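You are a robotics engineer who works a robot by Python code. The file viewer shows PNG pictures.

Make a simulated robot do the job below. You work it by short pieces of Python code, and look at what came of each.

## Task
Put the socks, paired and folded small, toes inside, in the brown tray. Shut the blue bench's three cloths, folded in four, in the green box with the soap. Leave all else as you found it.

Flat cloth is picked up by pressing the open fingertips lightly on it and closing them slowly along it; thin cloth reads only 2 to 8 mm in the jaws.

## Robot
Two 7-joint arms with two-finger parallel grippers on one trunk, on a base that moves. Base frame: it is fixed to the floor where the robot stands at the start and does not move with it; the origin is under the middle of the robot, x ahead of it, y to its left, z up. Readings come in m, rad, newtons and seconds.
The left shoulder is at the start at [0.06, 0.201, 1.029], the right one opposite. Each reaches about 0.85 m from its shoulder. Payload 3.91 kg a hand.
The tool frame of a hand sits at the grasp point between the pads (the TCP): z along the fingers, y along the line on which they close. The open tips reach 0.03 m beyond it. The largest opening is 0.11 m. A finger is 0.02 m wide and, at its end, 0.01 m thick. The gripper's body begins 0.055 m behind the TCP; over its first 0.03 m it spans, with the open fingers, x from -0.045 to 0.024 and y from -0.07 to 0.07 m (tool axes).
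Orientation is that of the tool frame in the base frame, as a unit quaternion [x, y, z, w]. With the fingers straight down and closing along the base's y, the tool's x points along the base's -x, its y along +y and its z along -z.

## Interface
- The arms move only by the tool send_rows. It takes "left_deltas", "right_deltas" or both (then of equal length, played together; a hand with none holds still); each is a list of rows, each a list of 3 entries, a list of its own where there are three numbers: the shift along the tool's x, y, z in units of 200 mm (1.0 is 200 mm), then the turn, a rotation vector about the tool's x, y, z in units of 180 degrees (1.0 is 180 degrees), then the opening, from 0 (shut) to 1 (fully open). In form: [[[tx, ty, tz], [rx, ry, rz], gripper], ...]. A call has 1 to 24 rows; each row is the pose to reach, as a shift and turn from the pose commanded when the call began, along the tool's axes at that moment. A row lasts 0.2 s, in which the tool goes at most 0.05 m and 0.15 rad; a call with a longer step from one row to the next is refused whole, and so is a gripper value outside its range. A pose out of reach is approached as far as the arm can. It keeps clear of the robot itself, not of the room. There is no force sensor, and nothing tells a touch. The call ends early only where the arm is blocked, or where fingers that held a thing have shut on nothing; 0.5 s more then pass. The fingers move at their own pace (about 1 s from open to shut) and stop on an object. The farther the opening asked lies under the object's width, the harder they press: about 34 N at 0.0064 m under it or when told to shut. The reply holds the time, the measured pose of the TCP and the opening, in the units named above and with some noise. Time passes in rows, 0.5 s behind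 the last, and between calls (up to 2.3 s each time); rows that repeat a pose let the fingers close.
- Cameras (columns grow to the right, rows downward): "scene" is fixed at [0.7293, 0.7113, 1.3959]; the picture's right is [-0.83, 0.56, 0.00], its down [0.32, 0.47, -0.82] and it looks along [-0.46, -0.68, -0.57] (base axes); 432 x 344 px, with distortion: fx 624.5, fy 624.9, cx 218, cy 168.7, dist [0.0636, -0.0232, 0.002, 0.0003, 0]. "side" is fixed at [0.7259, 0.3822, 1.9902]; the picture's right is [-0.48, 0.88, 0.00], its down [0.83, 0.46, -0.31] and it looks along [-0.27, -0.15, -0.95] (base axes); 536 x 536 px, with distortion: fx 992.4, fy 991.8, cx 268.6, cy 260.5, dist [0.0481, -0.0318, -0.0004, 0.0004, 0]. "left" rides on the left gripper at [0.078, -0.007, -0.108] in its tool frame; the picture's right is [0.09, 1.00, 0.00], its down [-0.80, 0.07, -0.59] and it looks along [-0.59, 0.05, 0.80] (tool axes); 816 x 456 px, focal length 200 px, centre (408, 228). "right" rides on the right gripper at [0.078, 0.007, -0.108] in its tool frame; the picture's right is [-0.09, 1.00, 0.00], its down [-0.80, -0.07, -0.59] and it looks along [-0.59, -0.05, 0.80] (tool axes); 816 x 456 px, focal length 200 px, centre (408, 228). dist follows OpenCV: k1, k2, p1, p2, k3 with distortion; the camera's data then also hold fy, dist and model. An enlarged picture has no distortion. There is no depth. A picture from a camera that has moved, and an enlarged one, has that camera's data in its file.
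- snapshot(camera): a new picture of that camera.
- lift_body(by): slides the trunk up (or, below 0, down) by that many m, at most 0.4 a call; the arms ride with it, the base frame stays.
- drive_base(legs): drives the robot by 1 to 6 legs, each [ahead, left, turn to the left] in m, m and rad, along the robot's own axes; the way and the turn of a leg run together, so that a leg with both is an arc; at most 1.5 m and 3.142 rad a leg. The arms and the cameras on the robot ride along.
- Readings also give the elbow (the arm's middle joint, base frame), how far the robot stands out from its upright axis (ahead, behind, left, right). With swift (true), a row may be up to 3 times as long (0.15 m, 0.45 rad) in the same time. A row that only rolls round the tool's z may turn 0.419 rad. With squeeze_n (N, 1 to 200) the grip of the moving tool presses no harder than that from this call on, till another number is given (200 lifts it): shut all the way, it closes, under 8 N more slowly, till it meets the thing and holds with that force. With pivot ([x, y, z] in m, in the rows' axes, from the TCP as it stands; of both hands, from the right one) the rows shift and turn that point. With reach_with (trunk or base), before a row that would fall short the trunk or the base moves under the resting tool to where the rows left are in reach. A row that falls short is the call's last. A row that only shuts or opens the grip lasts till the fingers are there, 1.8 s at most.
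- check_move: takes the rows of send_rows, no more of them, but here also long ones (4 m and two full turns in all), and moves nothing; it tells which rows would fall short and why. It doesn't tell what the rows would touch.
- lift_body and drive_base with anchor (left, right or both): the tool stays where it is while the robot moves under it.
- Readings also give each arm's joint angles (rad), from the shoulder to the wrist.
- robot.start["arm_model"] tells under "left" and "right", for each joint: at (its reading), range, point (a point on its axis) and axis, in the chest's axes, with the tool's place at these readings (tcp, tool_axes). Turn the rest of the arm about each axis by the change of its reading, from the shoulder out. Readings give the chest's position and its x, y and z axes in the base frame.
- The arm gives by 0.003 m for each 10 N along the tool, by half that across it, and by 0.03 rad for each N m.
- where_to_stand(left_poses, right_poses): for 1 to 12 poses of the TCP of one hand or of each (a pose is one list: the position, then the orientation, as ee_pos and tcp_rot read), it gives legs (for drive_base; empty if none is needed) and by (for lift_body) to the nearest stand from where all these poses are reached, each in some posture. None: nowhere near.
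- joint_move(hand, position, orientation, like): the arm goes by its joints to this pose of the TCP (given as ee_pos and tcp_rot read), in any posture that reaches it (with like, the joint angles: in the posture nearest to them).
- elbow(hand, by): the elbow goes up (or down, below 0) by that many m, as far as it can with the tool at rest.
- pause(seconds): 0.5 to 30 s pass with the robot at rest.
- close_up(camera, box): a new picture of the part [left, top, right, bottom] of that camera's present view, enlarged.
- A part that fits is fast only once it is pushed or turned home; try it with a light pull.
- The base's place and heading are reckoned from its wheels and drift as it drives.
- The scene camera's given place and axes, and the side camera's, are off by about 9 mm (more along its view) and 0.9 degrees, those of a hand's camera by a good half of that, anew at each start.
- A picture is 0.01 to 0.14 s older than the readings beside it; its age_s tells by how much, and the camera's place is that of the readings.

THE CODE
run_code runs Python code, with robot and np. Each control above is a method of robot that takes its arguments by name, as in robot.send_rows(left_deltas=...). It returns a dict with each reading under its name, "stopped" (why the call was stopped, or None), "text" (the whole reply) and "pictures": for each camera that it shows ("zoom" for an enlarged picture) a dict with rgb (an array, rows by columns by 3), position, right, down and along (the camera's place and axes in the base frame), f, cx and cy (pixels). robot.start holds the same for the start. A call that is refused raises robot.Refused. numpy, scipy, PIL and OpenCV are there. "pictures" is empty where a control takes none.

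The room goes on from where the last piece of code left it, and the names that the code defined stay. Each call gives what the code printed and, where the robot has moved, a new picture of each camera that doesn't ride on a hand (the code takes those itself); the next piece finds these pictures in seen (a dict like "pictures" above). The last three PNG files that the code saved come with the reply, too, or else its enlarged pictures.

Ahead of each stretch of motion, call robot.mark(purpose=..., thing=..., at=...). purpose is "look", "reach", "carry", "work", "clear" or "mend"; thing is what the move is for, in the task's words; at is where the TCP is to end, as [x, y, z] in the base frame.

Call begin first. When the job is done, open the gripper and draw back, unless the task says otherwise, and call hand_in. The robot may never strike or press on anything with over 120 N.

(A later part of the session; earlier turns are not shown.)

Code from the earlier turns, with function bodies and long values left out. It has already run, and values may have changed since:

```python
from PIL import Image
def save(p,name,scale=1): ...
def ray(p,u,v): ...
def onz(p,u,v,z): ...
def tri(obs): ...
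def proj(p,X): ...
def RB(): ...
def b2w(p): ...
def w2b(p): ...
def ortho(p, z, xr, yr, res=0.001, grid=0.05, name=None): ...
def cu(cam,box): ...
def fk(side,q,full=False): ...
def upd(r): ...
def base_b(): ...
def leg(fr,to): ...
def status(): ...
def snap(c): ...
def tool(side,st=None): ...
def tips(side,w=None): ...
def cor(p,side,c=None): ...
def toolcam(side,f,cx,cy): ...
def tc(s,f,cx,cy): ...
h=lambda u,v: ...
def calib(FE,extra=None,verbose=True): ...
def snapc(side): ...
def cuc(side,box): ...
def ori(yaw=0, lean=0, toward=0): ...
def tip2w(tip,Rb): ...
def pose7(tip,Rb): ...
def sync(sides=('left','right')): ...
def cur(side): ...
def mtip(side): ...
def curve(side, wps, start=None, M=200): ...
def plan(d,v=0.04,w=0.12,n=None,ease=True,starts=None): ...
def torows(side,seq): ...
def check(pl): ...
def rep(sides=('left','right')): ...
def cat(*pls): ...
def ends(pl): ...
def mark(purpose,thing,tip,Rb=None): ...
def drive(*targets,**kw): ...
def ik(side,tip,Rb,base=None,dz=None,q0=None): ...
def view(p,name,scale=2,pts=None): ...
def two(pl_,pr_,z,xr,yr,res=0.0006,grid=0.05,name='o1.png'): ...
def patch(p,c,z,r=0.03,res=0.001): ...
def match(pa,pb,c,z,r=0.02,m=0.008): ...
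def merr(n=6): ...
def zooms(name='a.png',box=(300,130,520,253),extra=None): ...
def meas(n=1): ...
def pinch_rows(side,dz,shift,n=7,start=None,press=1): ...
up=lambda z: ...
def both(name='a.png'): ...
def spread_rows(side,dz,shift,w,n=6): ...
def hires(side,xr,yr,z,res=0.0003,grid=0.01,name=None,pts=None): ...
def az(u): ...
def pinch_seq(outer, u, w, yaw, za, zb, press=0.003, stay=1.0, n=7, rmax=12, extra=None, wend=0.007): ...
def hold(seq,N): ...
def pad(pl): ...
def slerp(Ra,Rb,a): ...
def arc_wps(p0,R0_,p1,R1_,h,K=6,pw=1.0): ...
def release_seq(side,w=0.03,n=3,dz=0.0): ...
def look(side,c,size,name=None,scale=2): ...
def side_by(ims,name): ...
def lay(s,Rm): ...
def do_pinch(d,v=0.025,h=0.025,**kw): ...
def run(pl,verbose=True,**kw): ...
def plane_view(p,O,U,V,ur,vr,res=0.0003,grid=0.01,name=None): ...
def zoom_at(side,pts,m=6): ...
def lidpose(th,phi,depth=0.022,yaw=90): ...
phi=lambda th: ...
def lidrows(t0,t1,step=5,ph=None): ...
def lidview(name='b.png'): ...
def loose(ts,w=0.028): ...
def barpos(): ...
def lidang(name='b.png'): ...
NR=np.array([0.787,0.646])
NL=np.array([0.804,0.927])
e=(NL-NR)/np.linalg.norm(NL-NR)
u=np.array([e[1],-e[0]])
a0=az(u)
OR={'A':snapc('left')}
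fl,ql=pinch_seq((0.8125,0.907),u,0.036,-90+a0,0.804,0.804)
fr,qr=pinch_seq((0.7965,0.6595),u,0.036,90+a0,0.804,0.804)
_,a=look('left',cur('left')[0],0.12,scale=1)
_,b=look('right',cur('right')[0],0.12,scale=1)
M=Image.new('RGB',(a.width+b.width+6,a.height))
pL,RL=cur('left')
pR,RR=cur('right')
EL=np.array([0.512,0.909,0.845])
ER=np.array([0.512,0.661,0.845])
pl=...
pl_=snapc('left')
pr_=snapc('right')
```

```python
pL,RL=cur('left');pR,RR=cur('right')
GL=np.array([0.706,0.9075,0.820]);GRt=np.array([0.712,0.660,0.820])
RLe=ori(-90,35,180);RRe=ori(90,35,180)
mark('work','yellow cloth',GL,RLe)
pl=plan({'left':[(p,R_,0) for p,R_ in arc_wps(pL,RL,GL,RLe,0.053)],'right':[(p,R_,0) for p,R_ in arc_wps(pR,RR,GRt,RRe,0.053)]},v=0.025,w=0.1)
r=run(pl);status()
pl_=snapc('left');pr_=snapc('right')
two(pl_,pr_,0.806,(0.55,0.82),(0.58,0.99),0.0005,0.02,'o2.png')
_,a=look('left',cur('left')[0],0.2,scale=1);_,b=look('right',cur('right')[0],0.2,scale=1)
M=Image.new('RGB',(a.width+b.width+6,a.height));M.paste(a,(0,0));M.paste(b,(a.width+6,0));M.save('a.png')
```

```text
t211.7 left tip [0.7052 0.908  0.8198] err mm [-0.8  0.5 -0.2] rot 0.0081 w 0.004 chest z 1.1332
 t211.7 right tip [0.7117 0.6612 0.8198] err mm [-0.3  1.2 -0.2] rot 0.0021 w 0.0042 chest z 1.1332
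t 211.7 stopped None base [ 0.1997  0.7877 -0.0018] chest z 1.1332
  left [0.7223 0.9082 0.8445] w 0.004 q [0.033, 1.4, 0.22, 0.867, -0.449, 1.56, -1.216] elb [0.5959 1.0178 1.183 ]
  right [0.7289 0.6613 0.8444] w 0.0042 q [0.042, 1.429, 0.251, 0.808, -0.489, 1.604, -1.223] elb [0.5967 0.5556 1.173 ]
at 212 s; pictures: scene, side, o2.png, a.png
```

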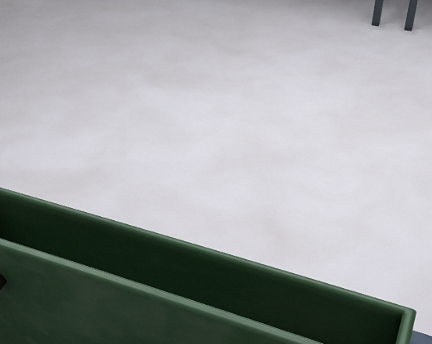

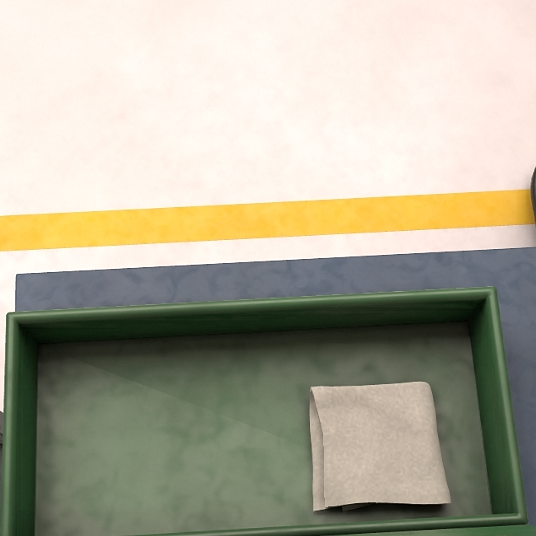

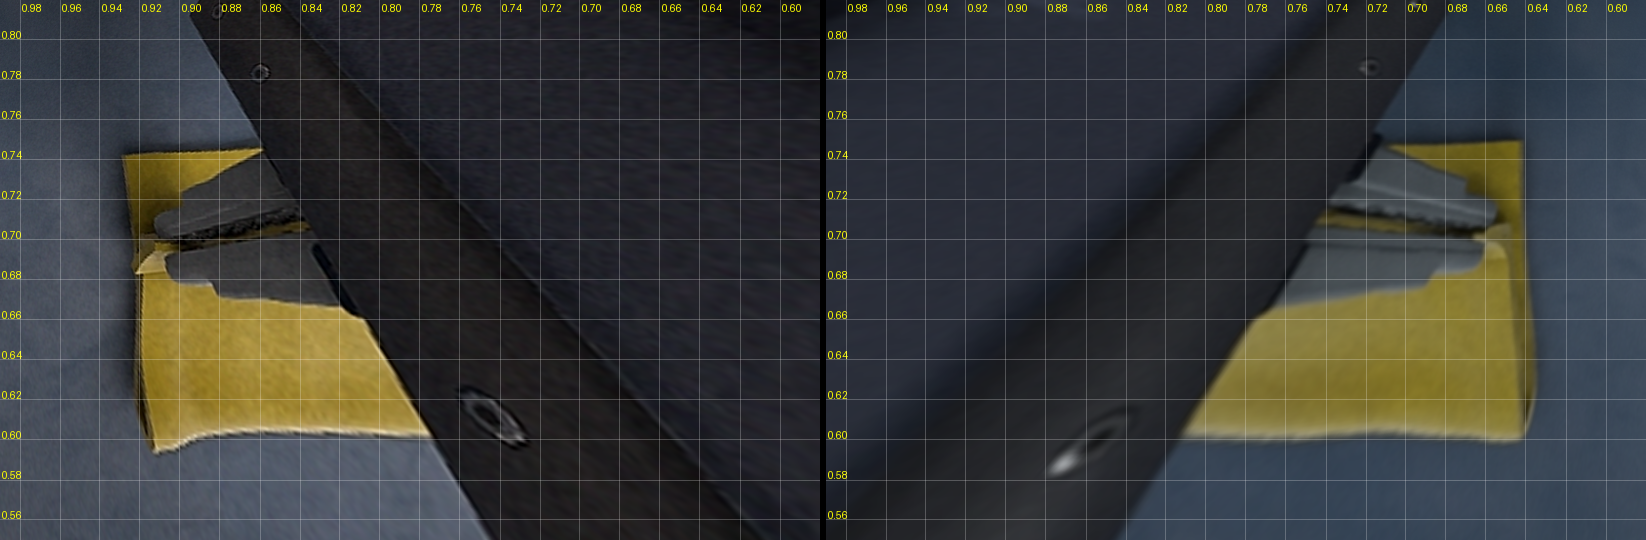

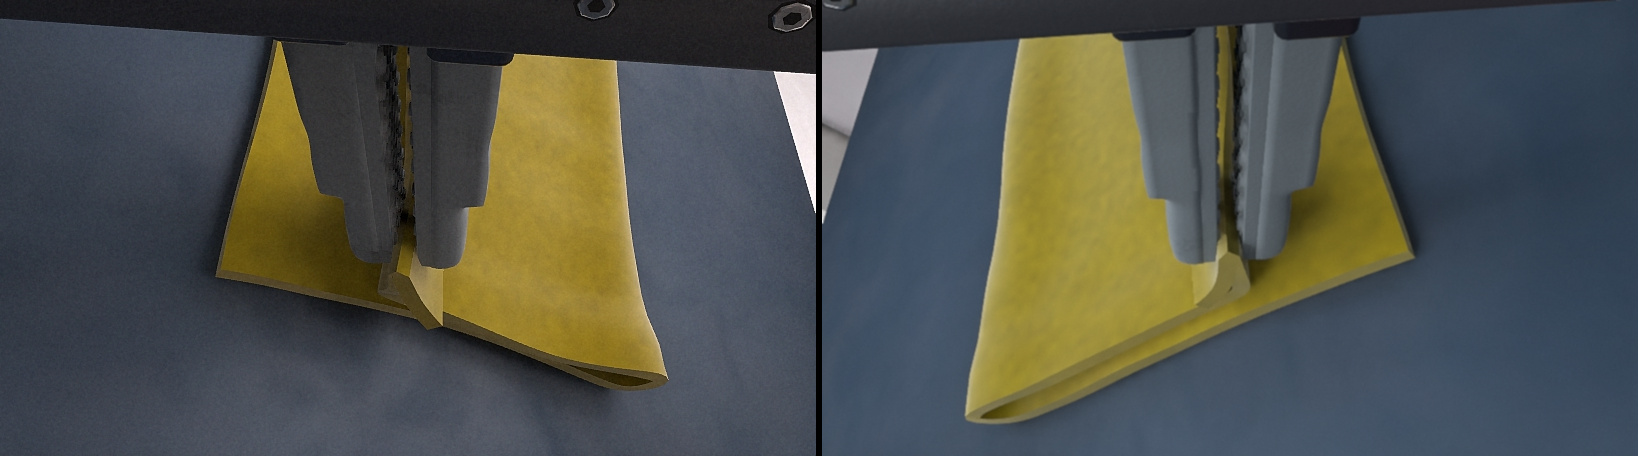

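```python
pL,RL=cur('left');pR,RR=cur('right')
mark('clear','yellow cloth',[0.672,0.90,0.88])
a={'left':[(pL+up(0.001),RL,0.014),(pL+up(0.003),RL,0.026),(pL+up(0.004),RL,0.026),(pL+up(0.004),RL,0.026)],
   'right':[(pR+up(0.001),RR,0.014),(pR+up(0.003),RR,0.026),(pR+up(0.004),RR,0.026),(pR+up(0.004),RR,0.026)]}
st={s:a[s][-1] for s in a}
b=plan({'left':[(pL+np.array([0.018,0,0.02]),ori(-90,28,180),0.026),(pL+np.array([0.035,0,0.06]),ori(-85,15,180),0.03),(np.array([0.715,0.905,0.90]),ori(-45,5,180),0.042),(np.array([0.672,0.90,0.875]),ori(0),0.042)],
        'right':[(pR+np.array([0.018,0,0.02]),ori(90,28,180),0.026),(pR+np.array([0.035,0,0.06]),ori(85,15,180),0.03),(np.array([0.68,0.54,0.95]),ori(60,5,180),0.04),(np.array([0.60,0.38,1.0]),ori(25),0.05)]},v=0.04,w=0.13,starts=st)
r=run(cat(a,b));status()
pl_=snapc('left');pr_=snapc('right')
two(pl_,pr_,0.807,(0.55,0.82),(0.58,0.99),0.0005,0.02,'o2.png')
_,a=look('right',(0.67,0.78,0.805),0.4,'b.png');view(pl_,'a.png')
```

```text
t216.9 left tip [0.6719 0.9007 0.8748] err mm [-0.1  0.7 -0.2] rot 0.0027 w 0.0428 chest z 1.1334
 t216.9 right tip [0.6    0.3813 1.0004] err mm [0.  1.3 0.4] rot 0.0005 w 0.0512 chest z 1.1334
t 216.9 stopped None base [ 0.1997  0.7877 -0.0018] chest z 1.1334
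  left [0.6719 0.9008 0.9048] w 0.0428 q [-0.323, 0.874, -0.197, 1.754, -0.333, 0.613, 0.473] elb [0.5092 0.9846 1.365 ]
  right [0.6    0.3813 1.0304] w 0.0512 q [0.407, 0.3, -0.031, 1.796, -0.387, 0.927, -0.658] elb [0.3534 0.4373 1.423 ]
at 217 s; pictures: scene, side, o2.png, b.png, a.png
```

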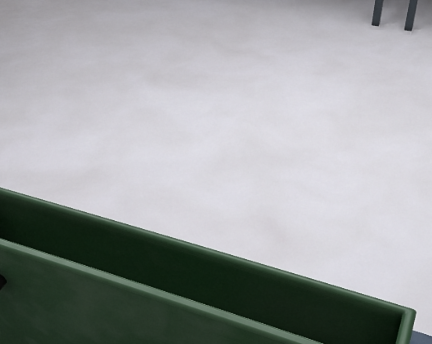

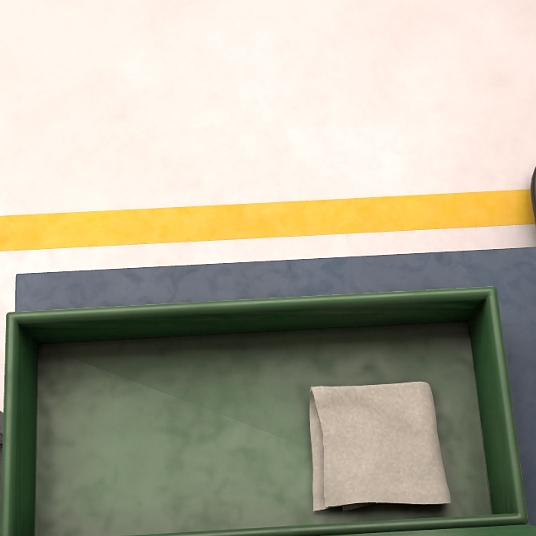

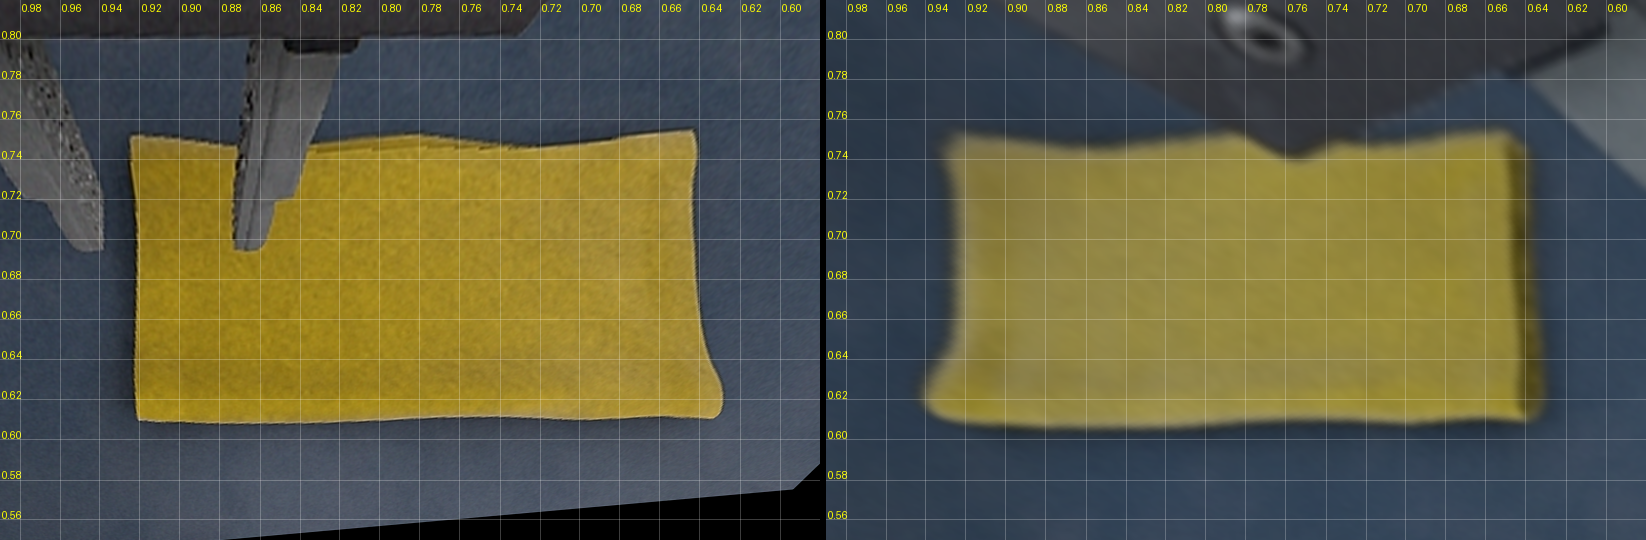

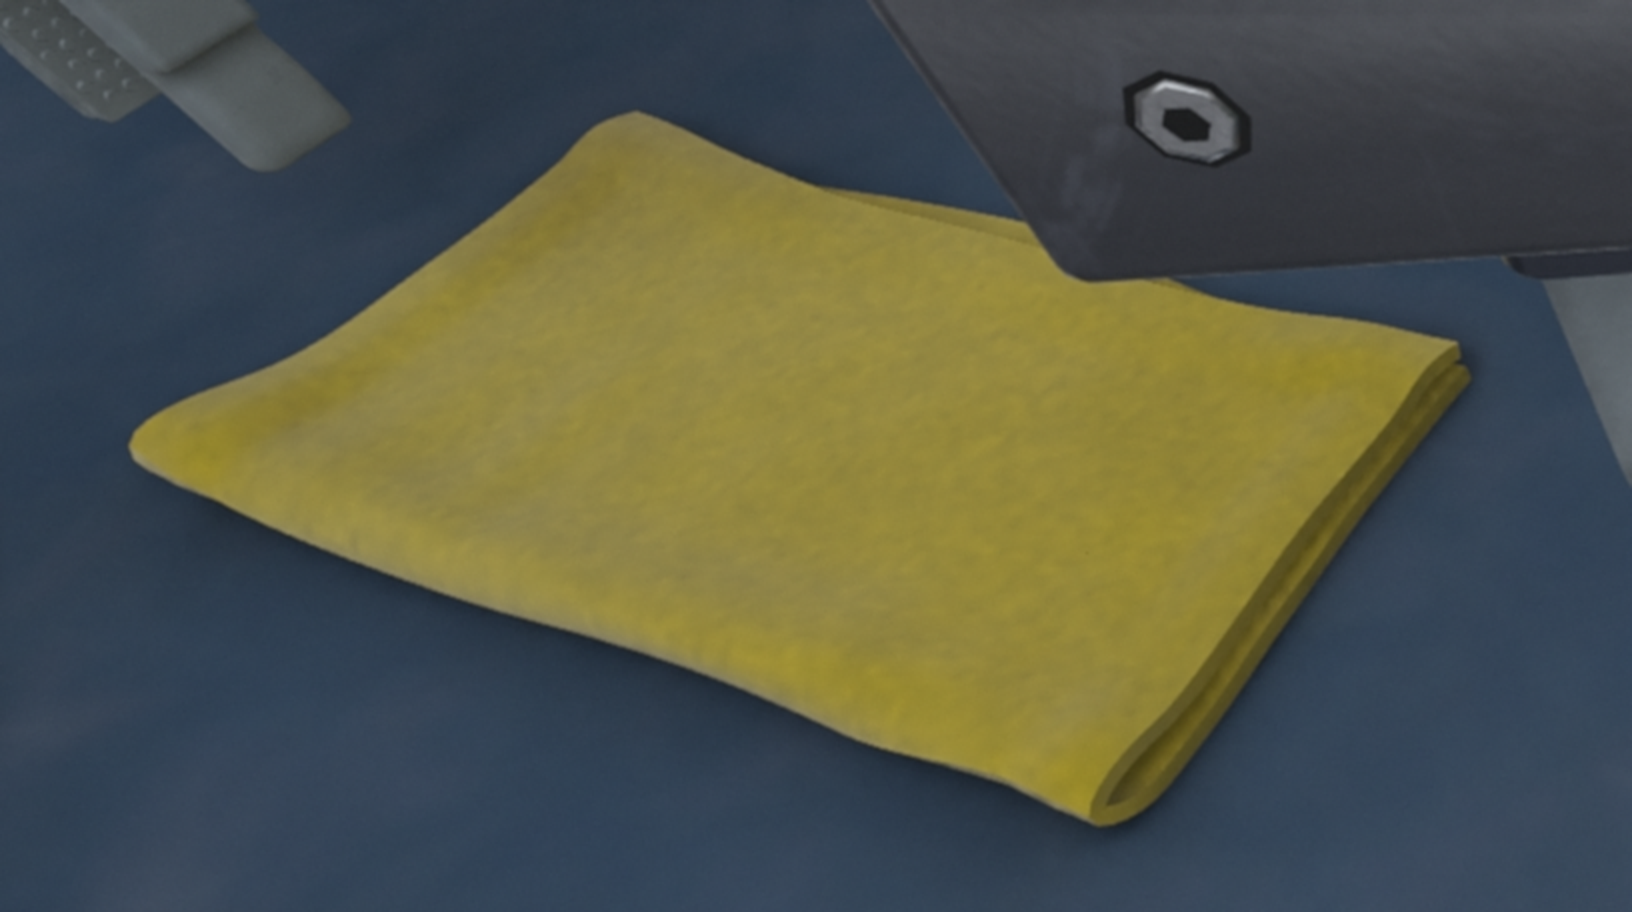

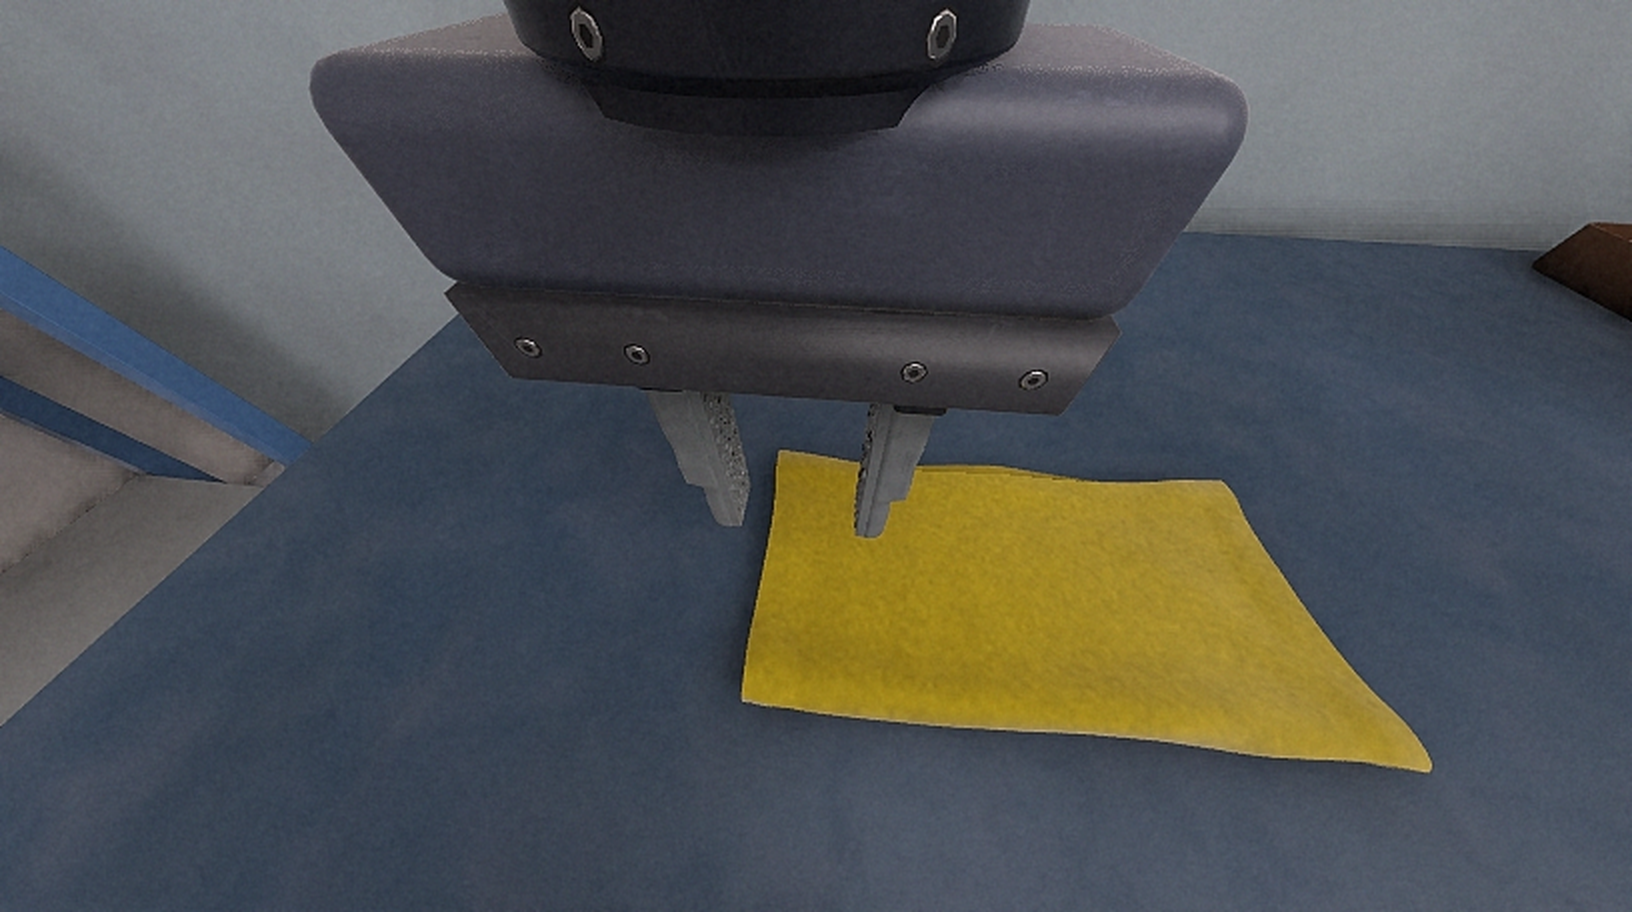

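```python
fl,ql=pinch_seq((0.678,0.915),(0,-1),0.042,0,0.8065,0.8065,wend=0.01)
mark('reach','yellow cloth',ql[-1][0])
r=do_pinch({'left':(fl,ql)})
_,a=look('left',cur('left')[0]+np.array([-0.02,0,0]),0.24,'a.png')
_,b=look('right',(0.67,0.82,0.81),0.3,'b.png')
```

```text
t220.2 left tip [0.6787 0.879  0.8058] err mm [0.7 1.  2.3] rot 0.0038 w 0.0088 chest z 1.1335
at 220 s; pictures: scene, side, a.png, b.png
```

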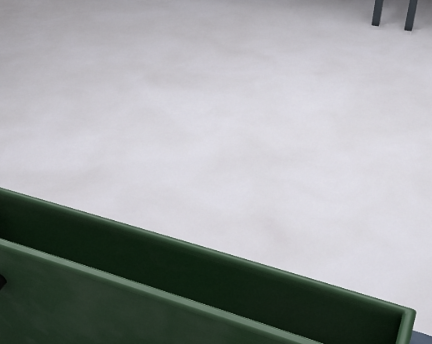

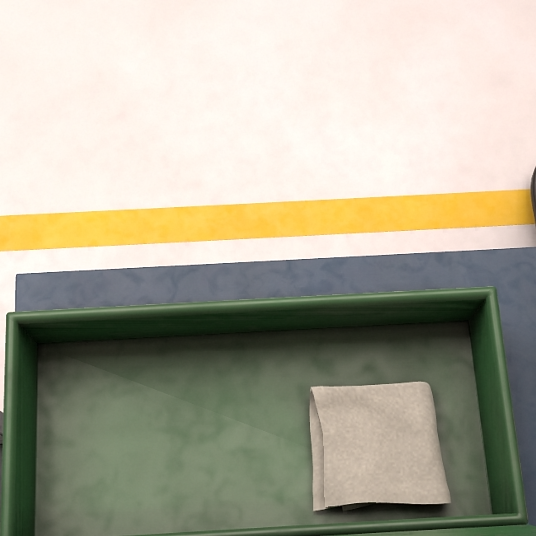

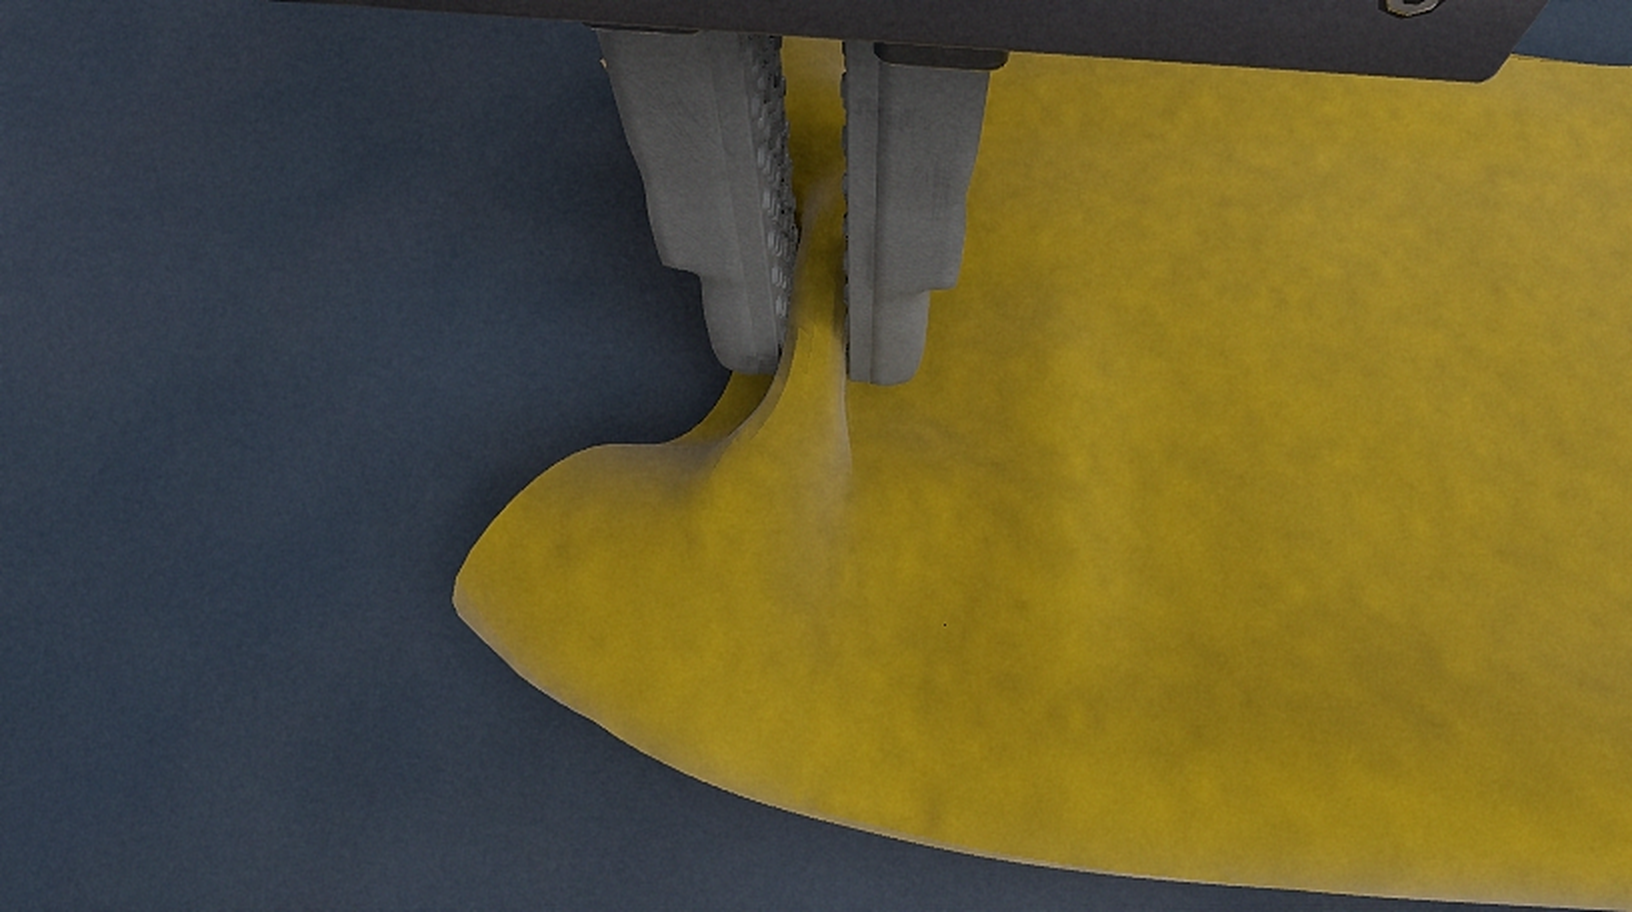

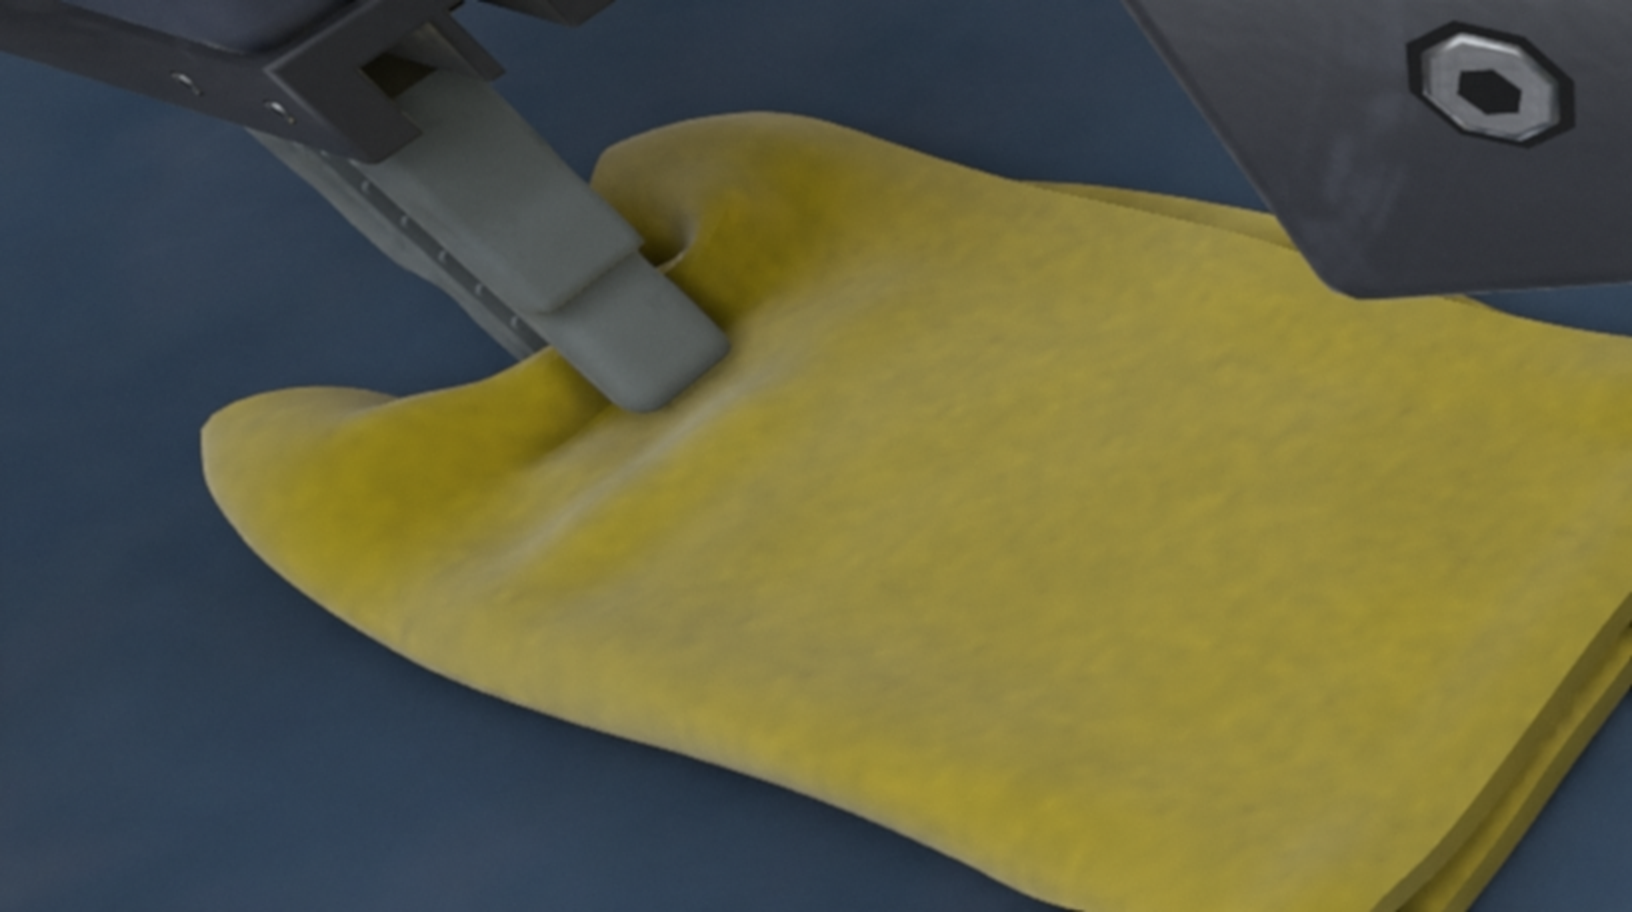

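```python
pL,RL=cur('left')
G=np.array([0.678,0.690,0.831]);Re=ori(0,44,90)
mark('work','yellow cloth',G,Re)
pl=plan({'left':[(p,R_,0) for p,R_ in arc_wps(pL,RL,G,Re,0.066)]},v=0.025,w=0.1)
r=run(pl);status()
_,a=look('left',cur('left')[0]+np.array([-0.02,0.02,0]),0.28,'a.png')
_,b=look('right',(0.67,0.72,0.81),0.3,'b.png')
hires('left',(0.58,0.78),(0.60,0.84),0.808,0.0003,0.01,name='o1.png')
```

```text
t223.2 left tip [0.6778 0.6903 0.8312] err mm [-0.2  0.3  0.2] rot 0.0026 w 0.008 chest z 1.1334
t 223.2 stopped None base [ 0.1997  0.7877 -0.0018] chest z 1.1334
  left [0.6778 0.6694 0.8528] w 0.008 q [-0.841, 1.82, -0.374, 0.475, -0.351, 1.702, 0.888] elb [0.4814 0.7298 1.139 ]
  right [0.5999 0.3809 1.0303] w 0.0512 q [0.405, 0.3, -0.031, 1.798, -0.387, 0.929, -0.656] elb [0.3534 0.4373 1.424 ]
at 223 s; pictures: scene, side, a.png, b.png, o1.png
```

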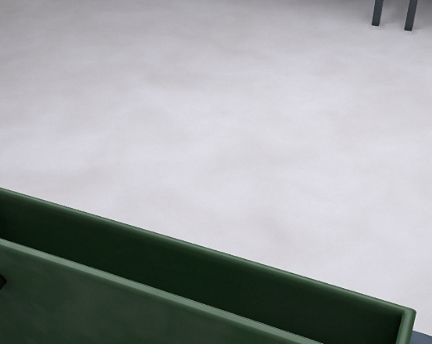

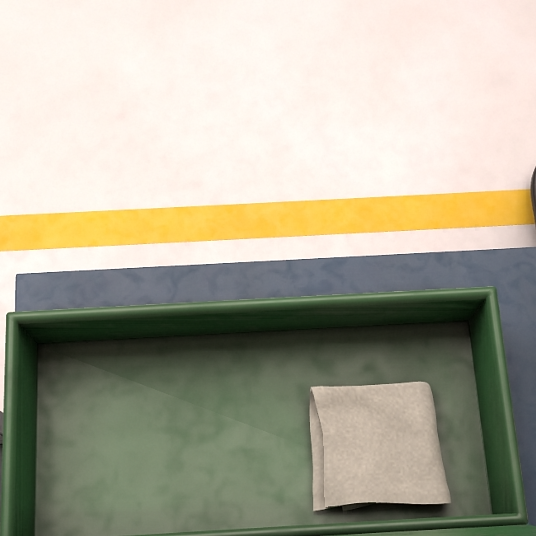

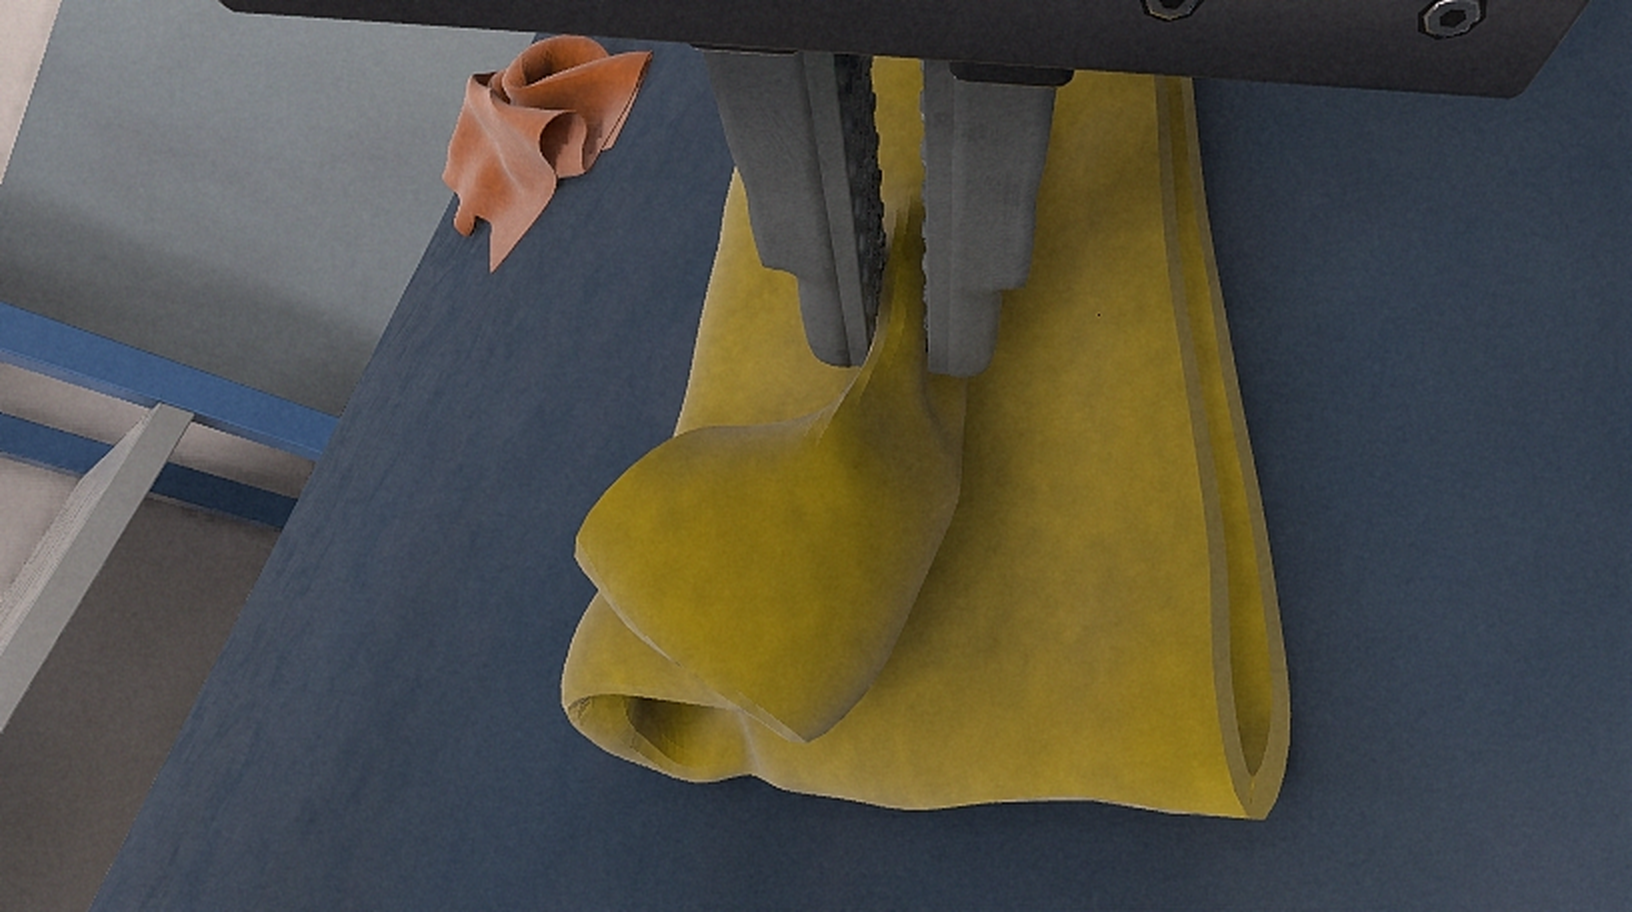

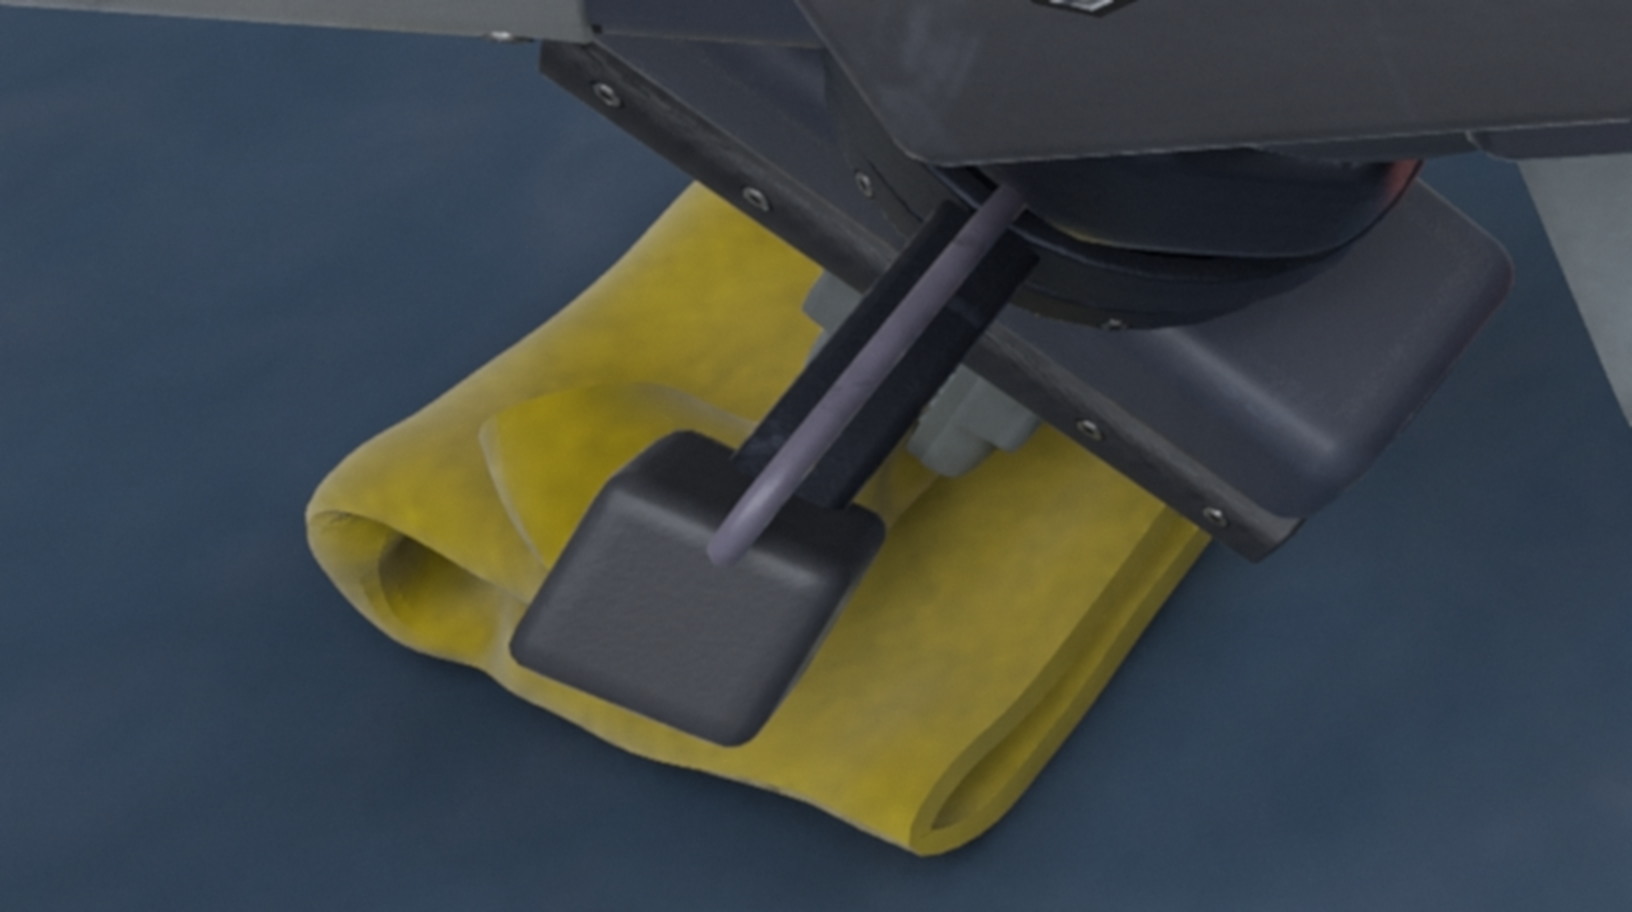

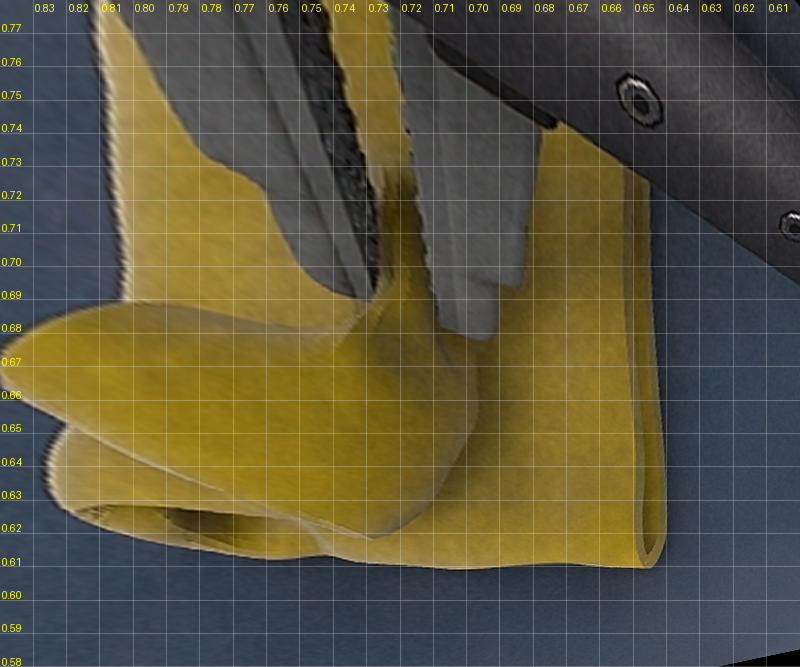

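```python
pL,RL=cur('left')
mark('clear','yellow cloth',[0.678,0.70,0.92])
a={'left':[(pL+up(0.001),RL,0.016),(pL+up(0.003),RL,0.024),(pL+np.array([0,-0.002,0.004]),RL,0.024)]}
b=plan({'left':[(pL+np.array([0,-0.02,0.006]),ori(0,38,90),0.024),(pL+np.array([0,-0.042,0.016]),ori(0,28,90),0.024),(pL+np.array([0,-0.05,0.05]),ori(0,14,90),0.028),(np.array([0.678,0.70,0.93]),ori(0),0.036)]},v=0.025,w=0.11,starts={'left':a['left'][-1]})
r=run(cat(a,b));status()
_,a=look('left',(0.68,0.72,0.81),0.3,'a.png')
_,b=look('right',(0.67,0.72,0.81),0.3,'b.png')
hires('left',(0.58,0.78),(0.60,0.84),0.812,0.0003,0.01,name='o1.png')
```

```text
t226.6 left tip [0.6775 0.7005 0.9299] err mm [-0.5  0.5 -0.1] rot 0.0048 w 0.035 chest z 1.1334
t 226.6 stopped None base [ 0.1997  0.7877 -0.0018] chest z 1.1334
  left [0.6774 0.7004 0.9599] w 0.035 q [-0.7, 1.059, -0.168, 1.375, -0.182, 0.922, 0.728] elb [0.4888 0.8666 1.3541]
  right [0.5999 0.3807 1.0302] w 0.0512 q [0.407, 0.3, -0.031, 1.796, -0.387, 0.929, -0.66] elb [0.3534 0.4373 1.423 ]
at 227 s; pictures: scene, side, a.png, b.png, o1.png
```

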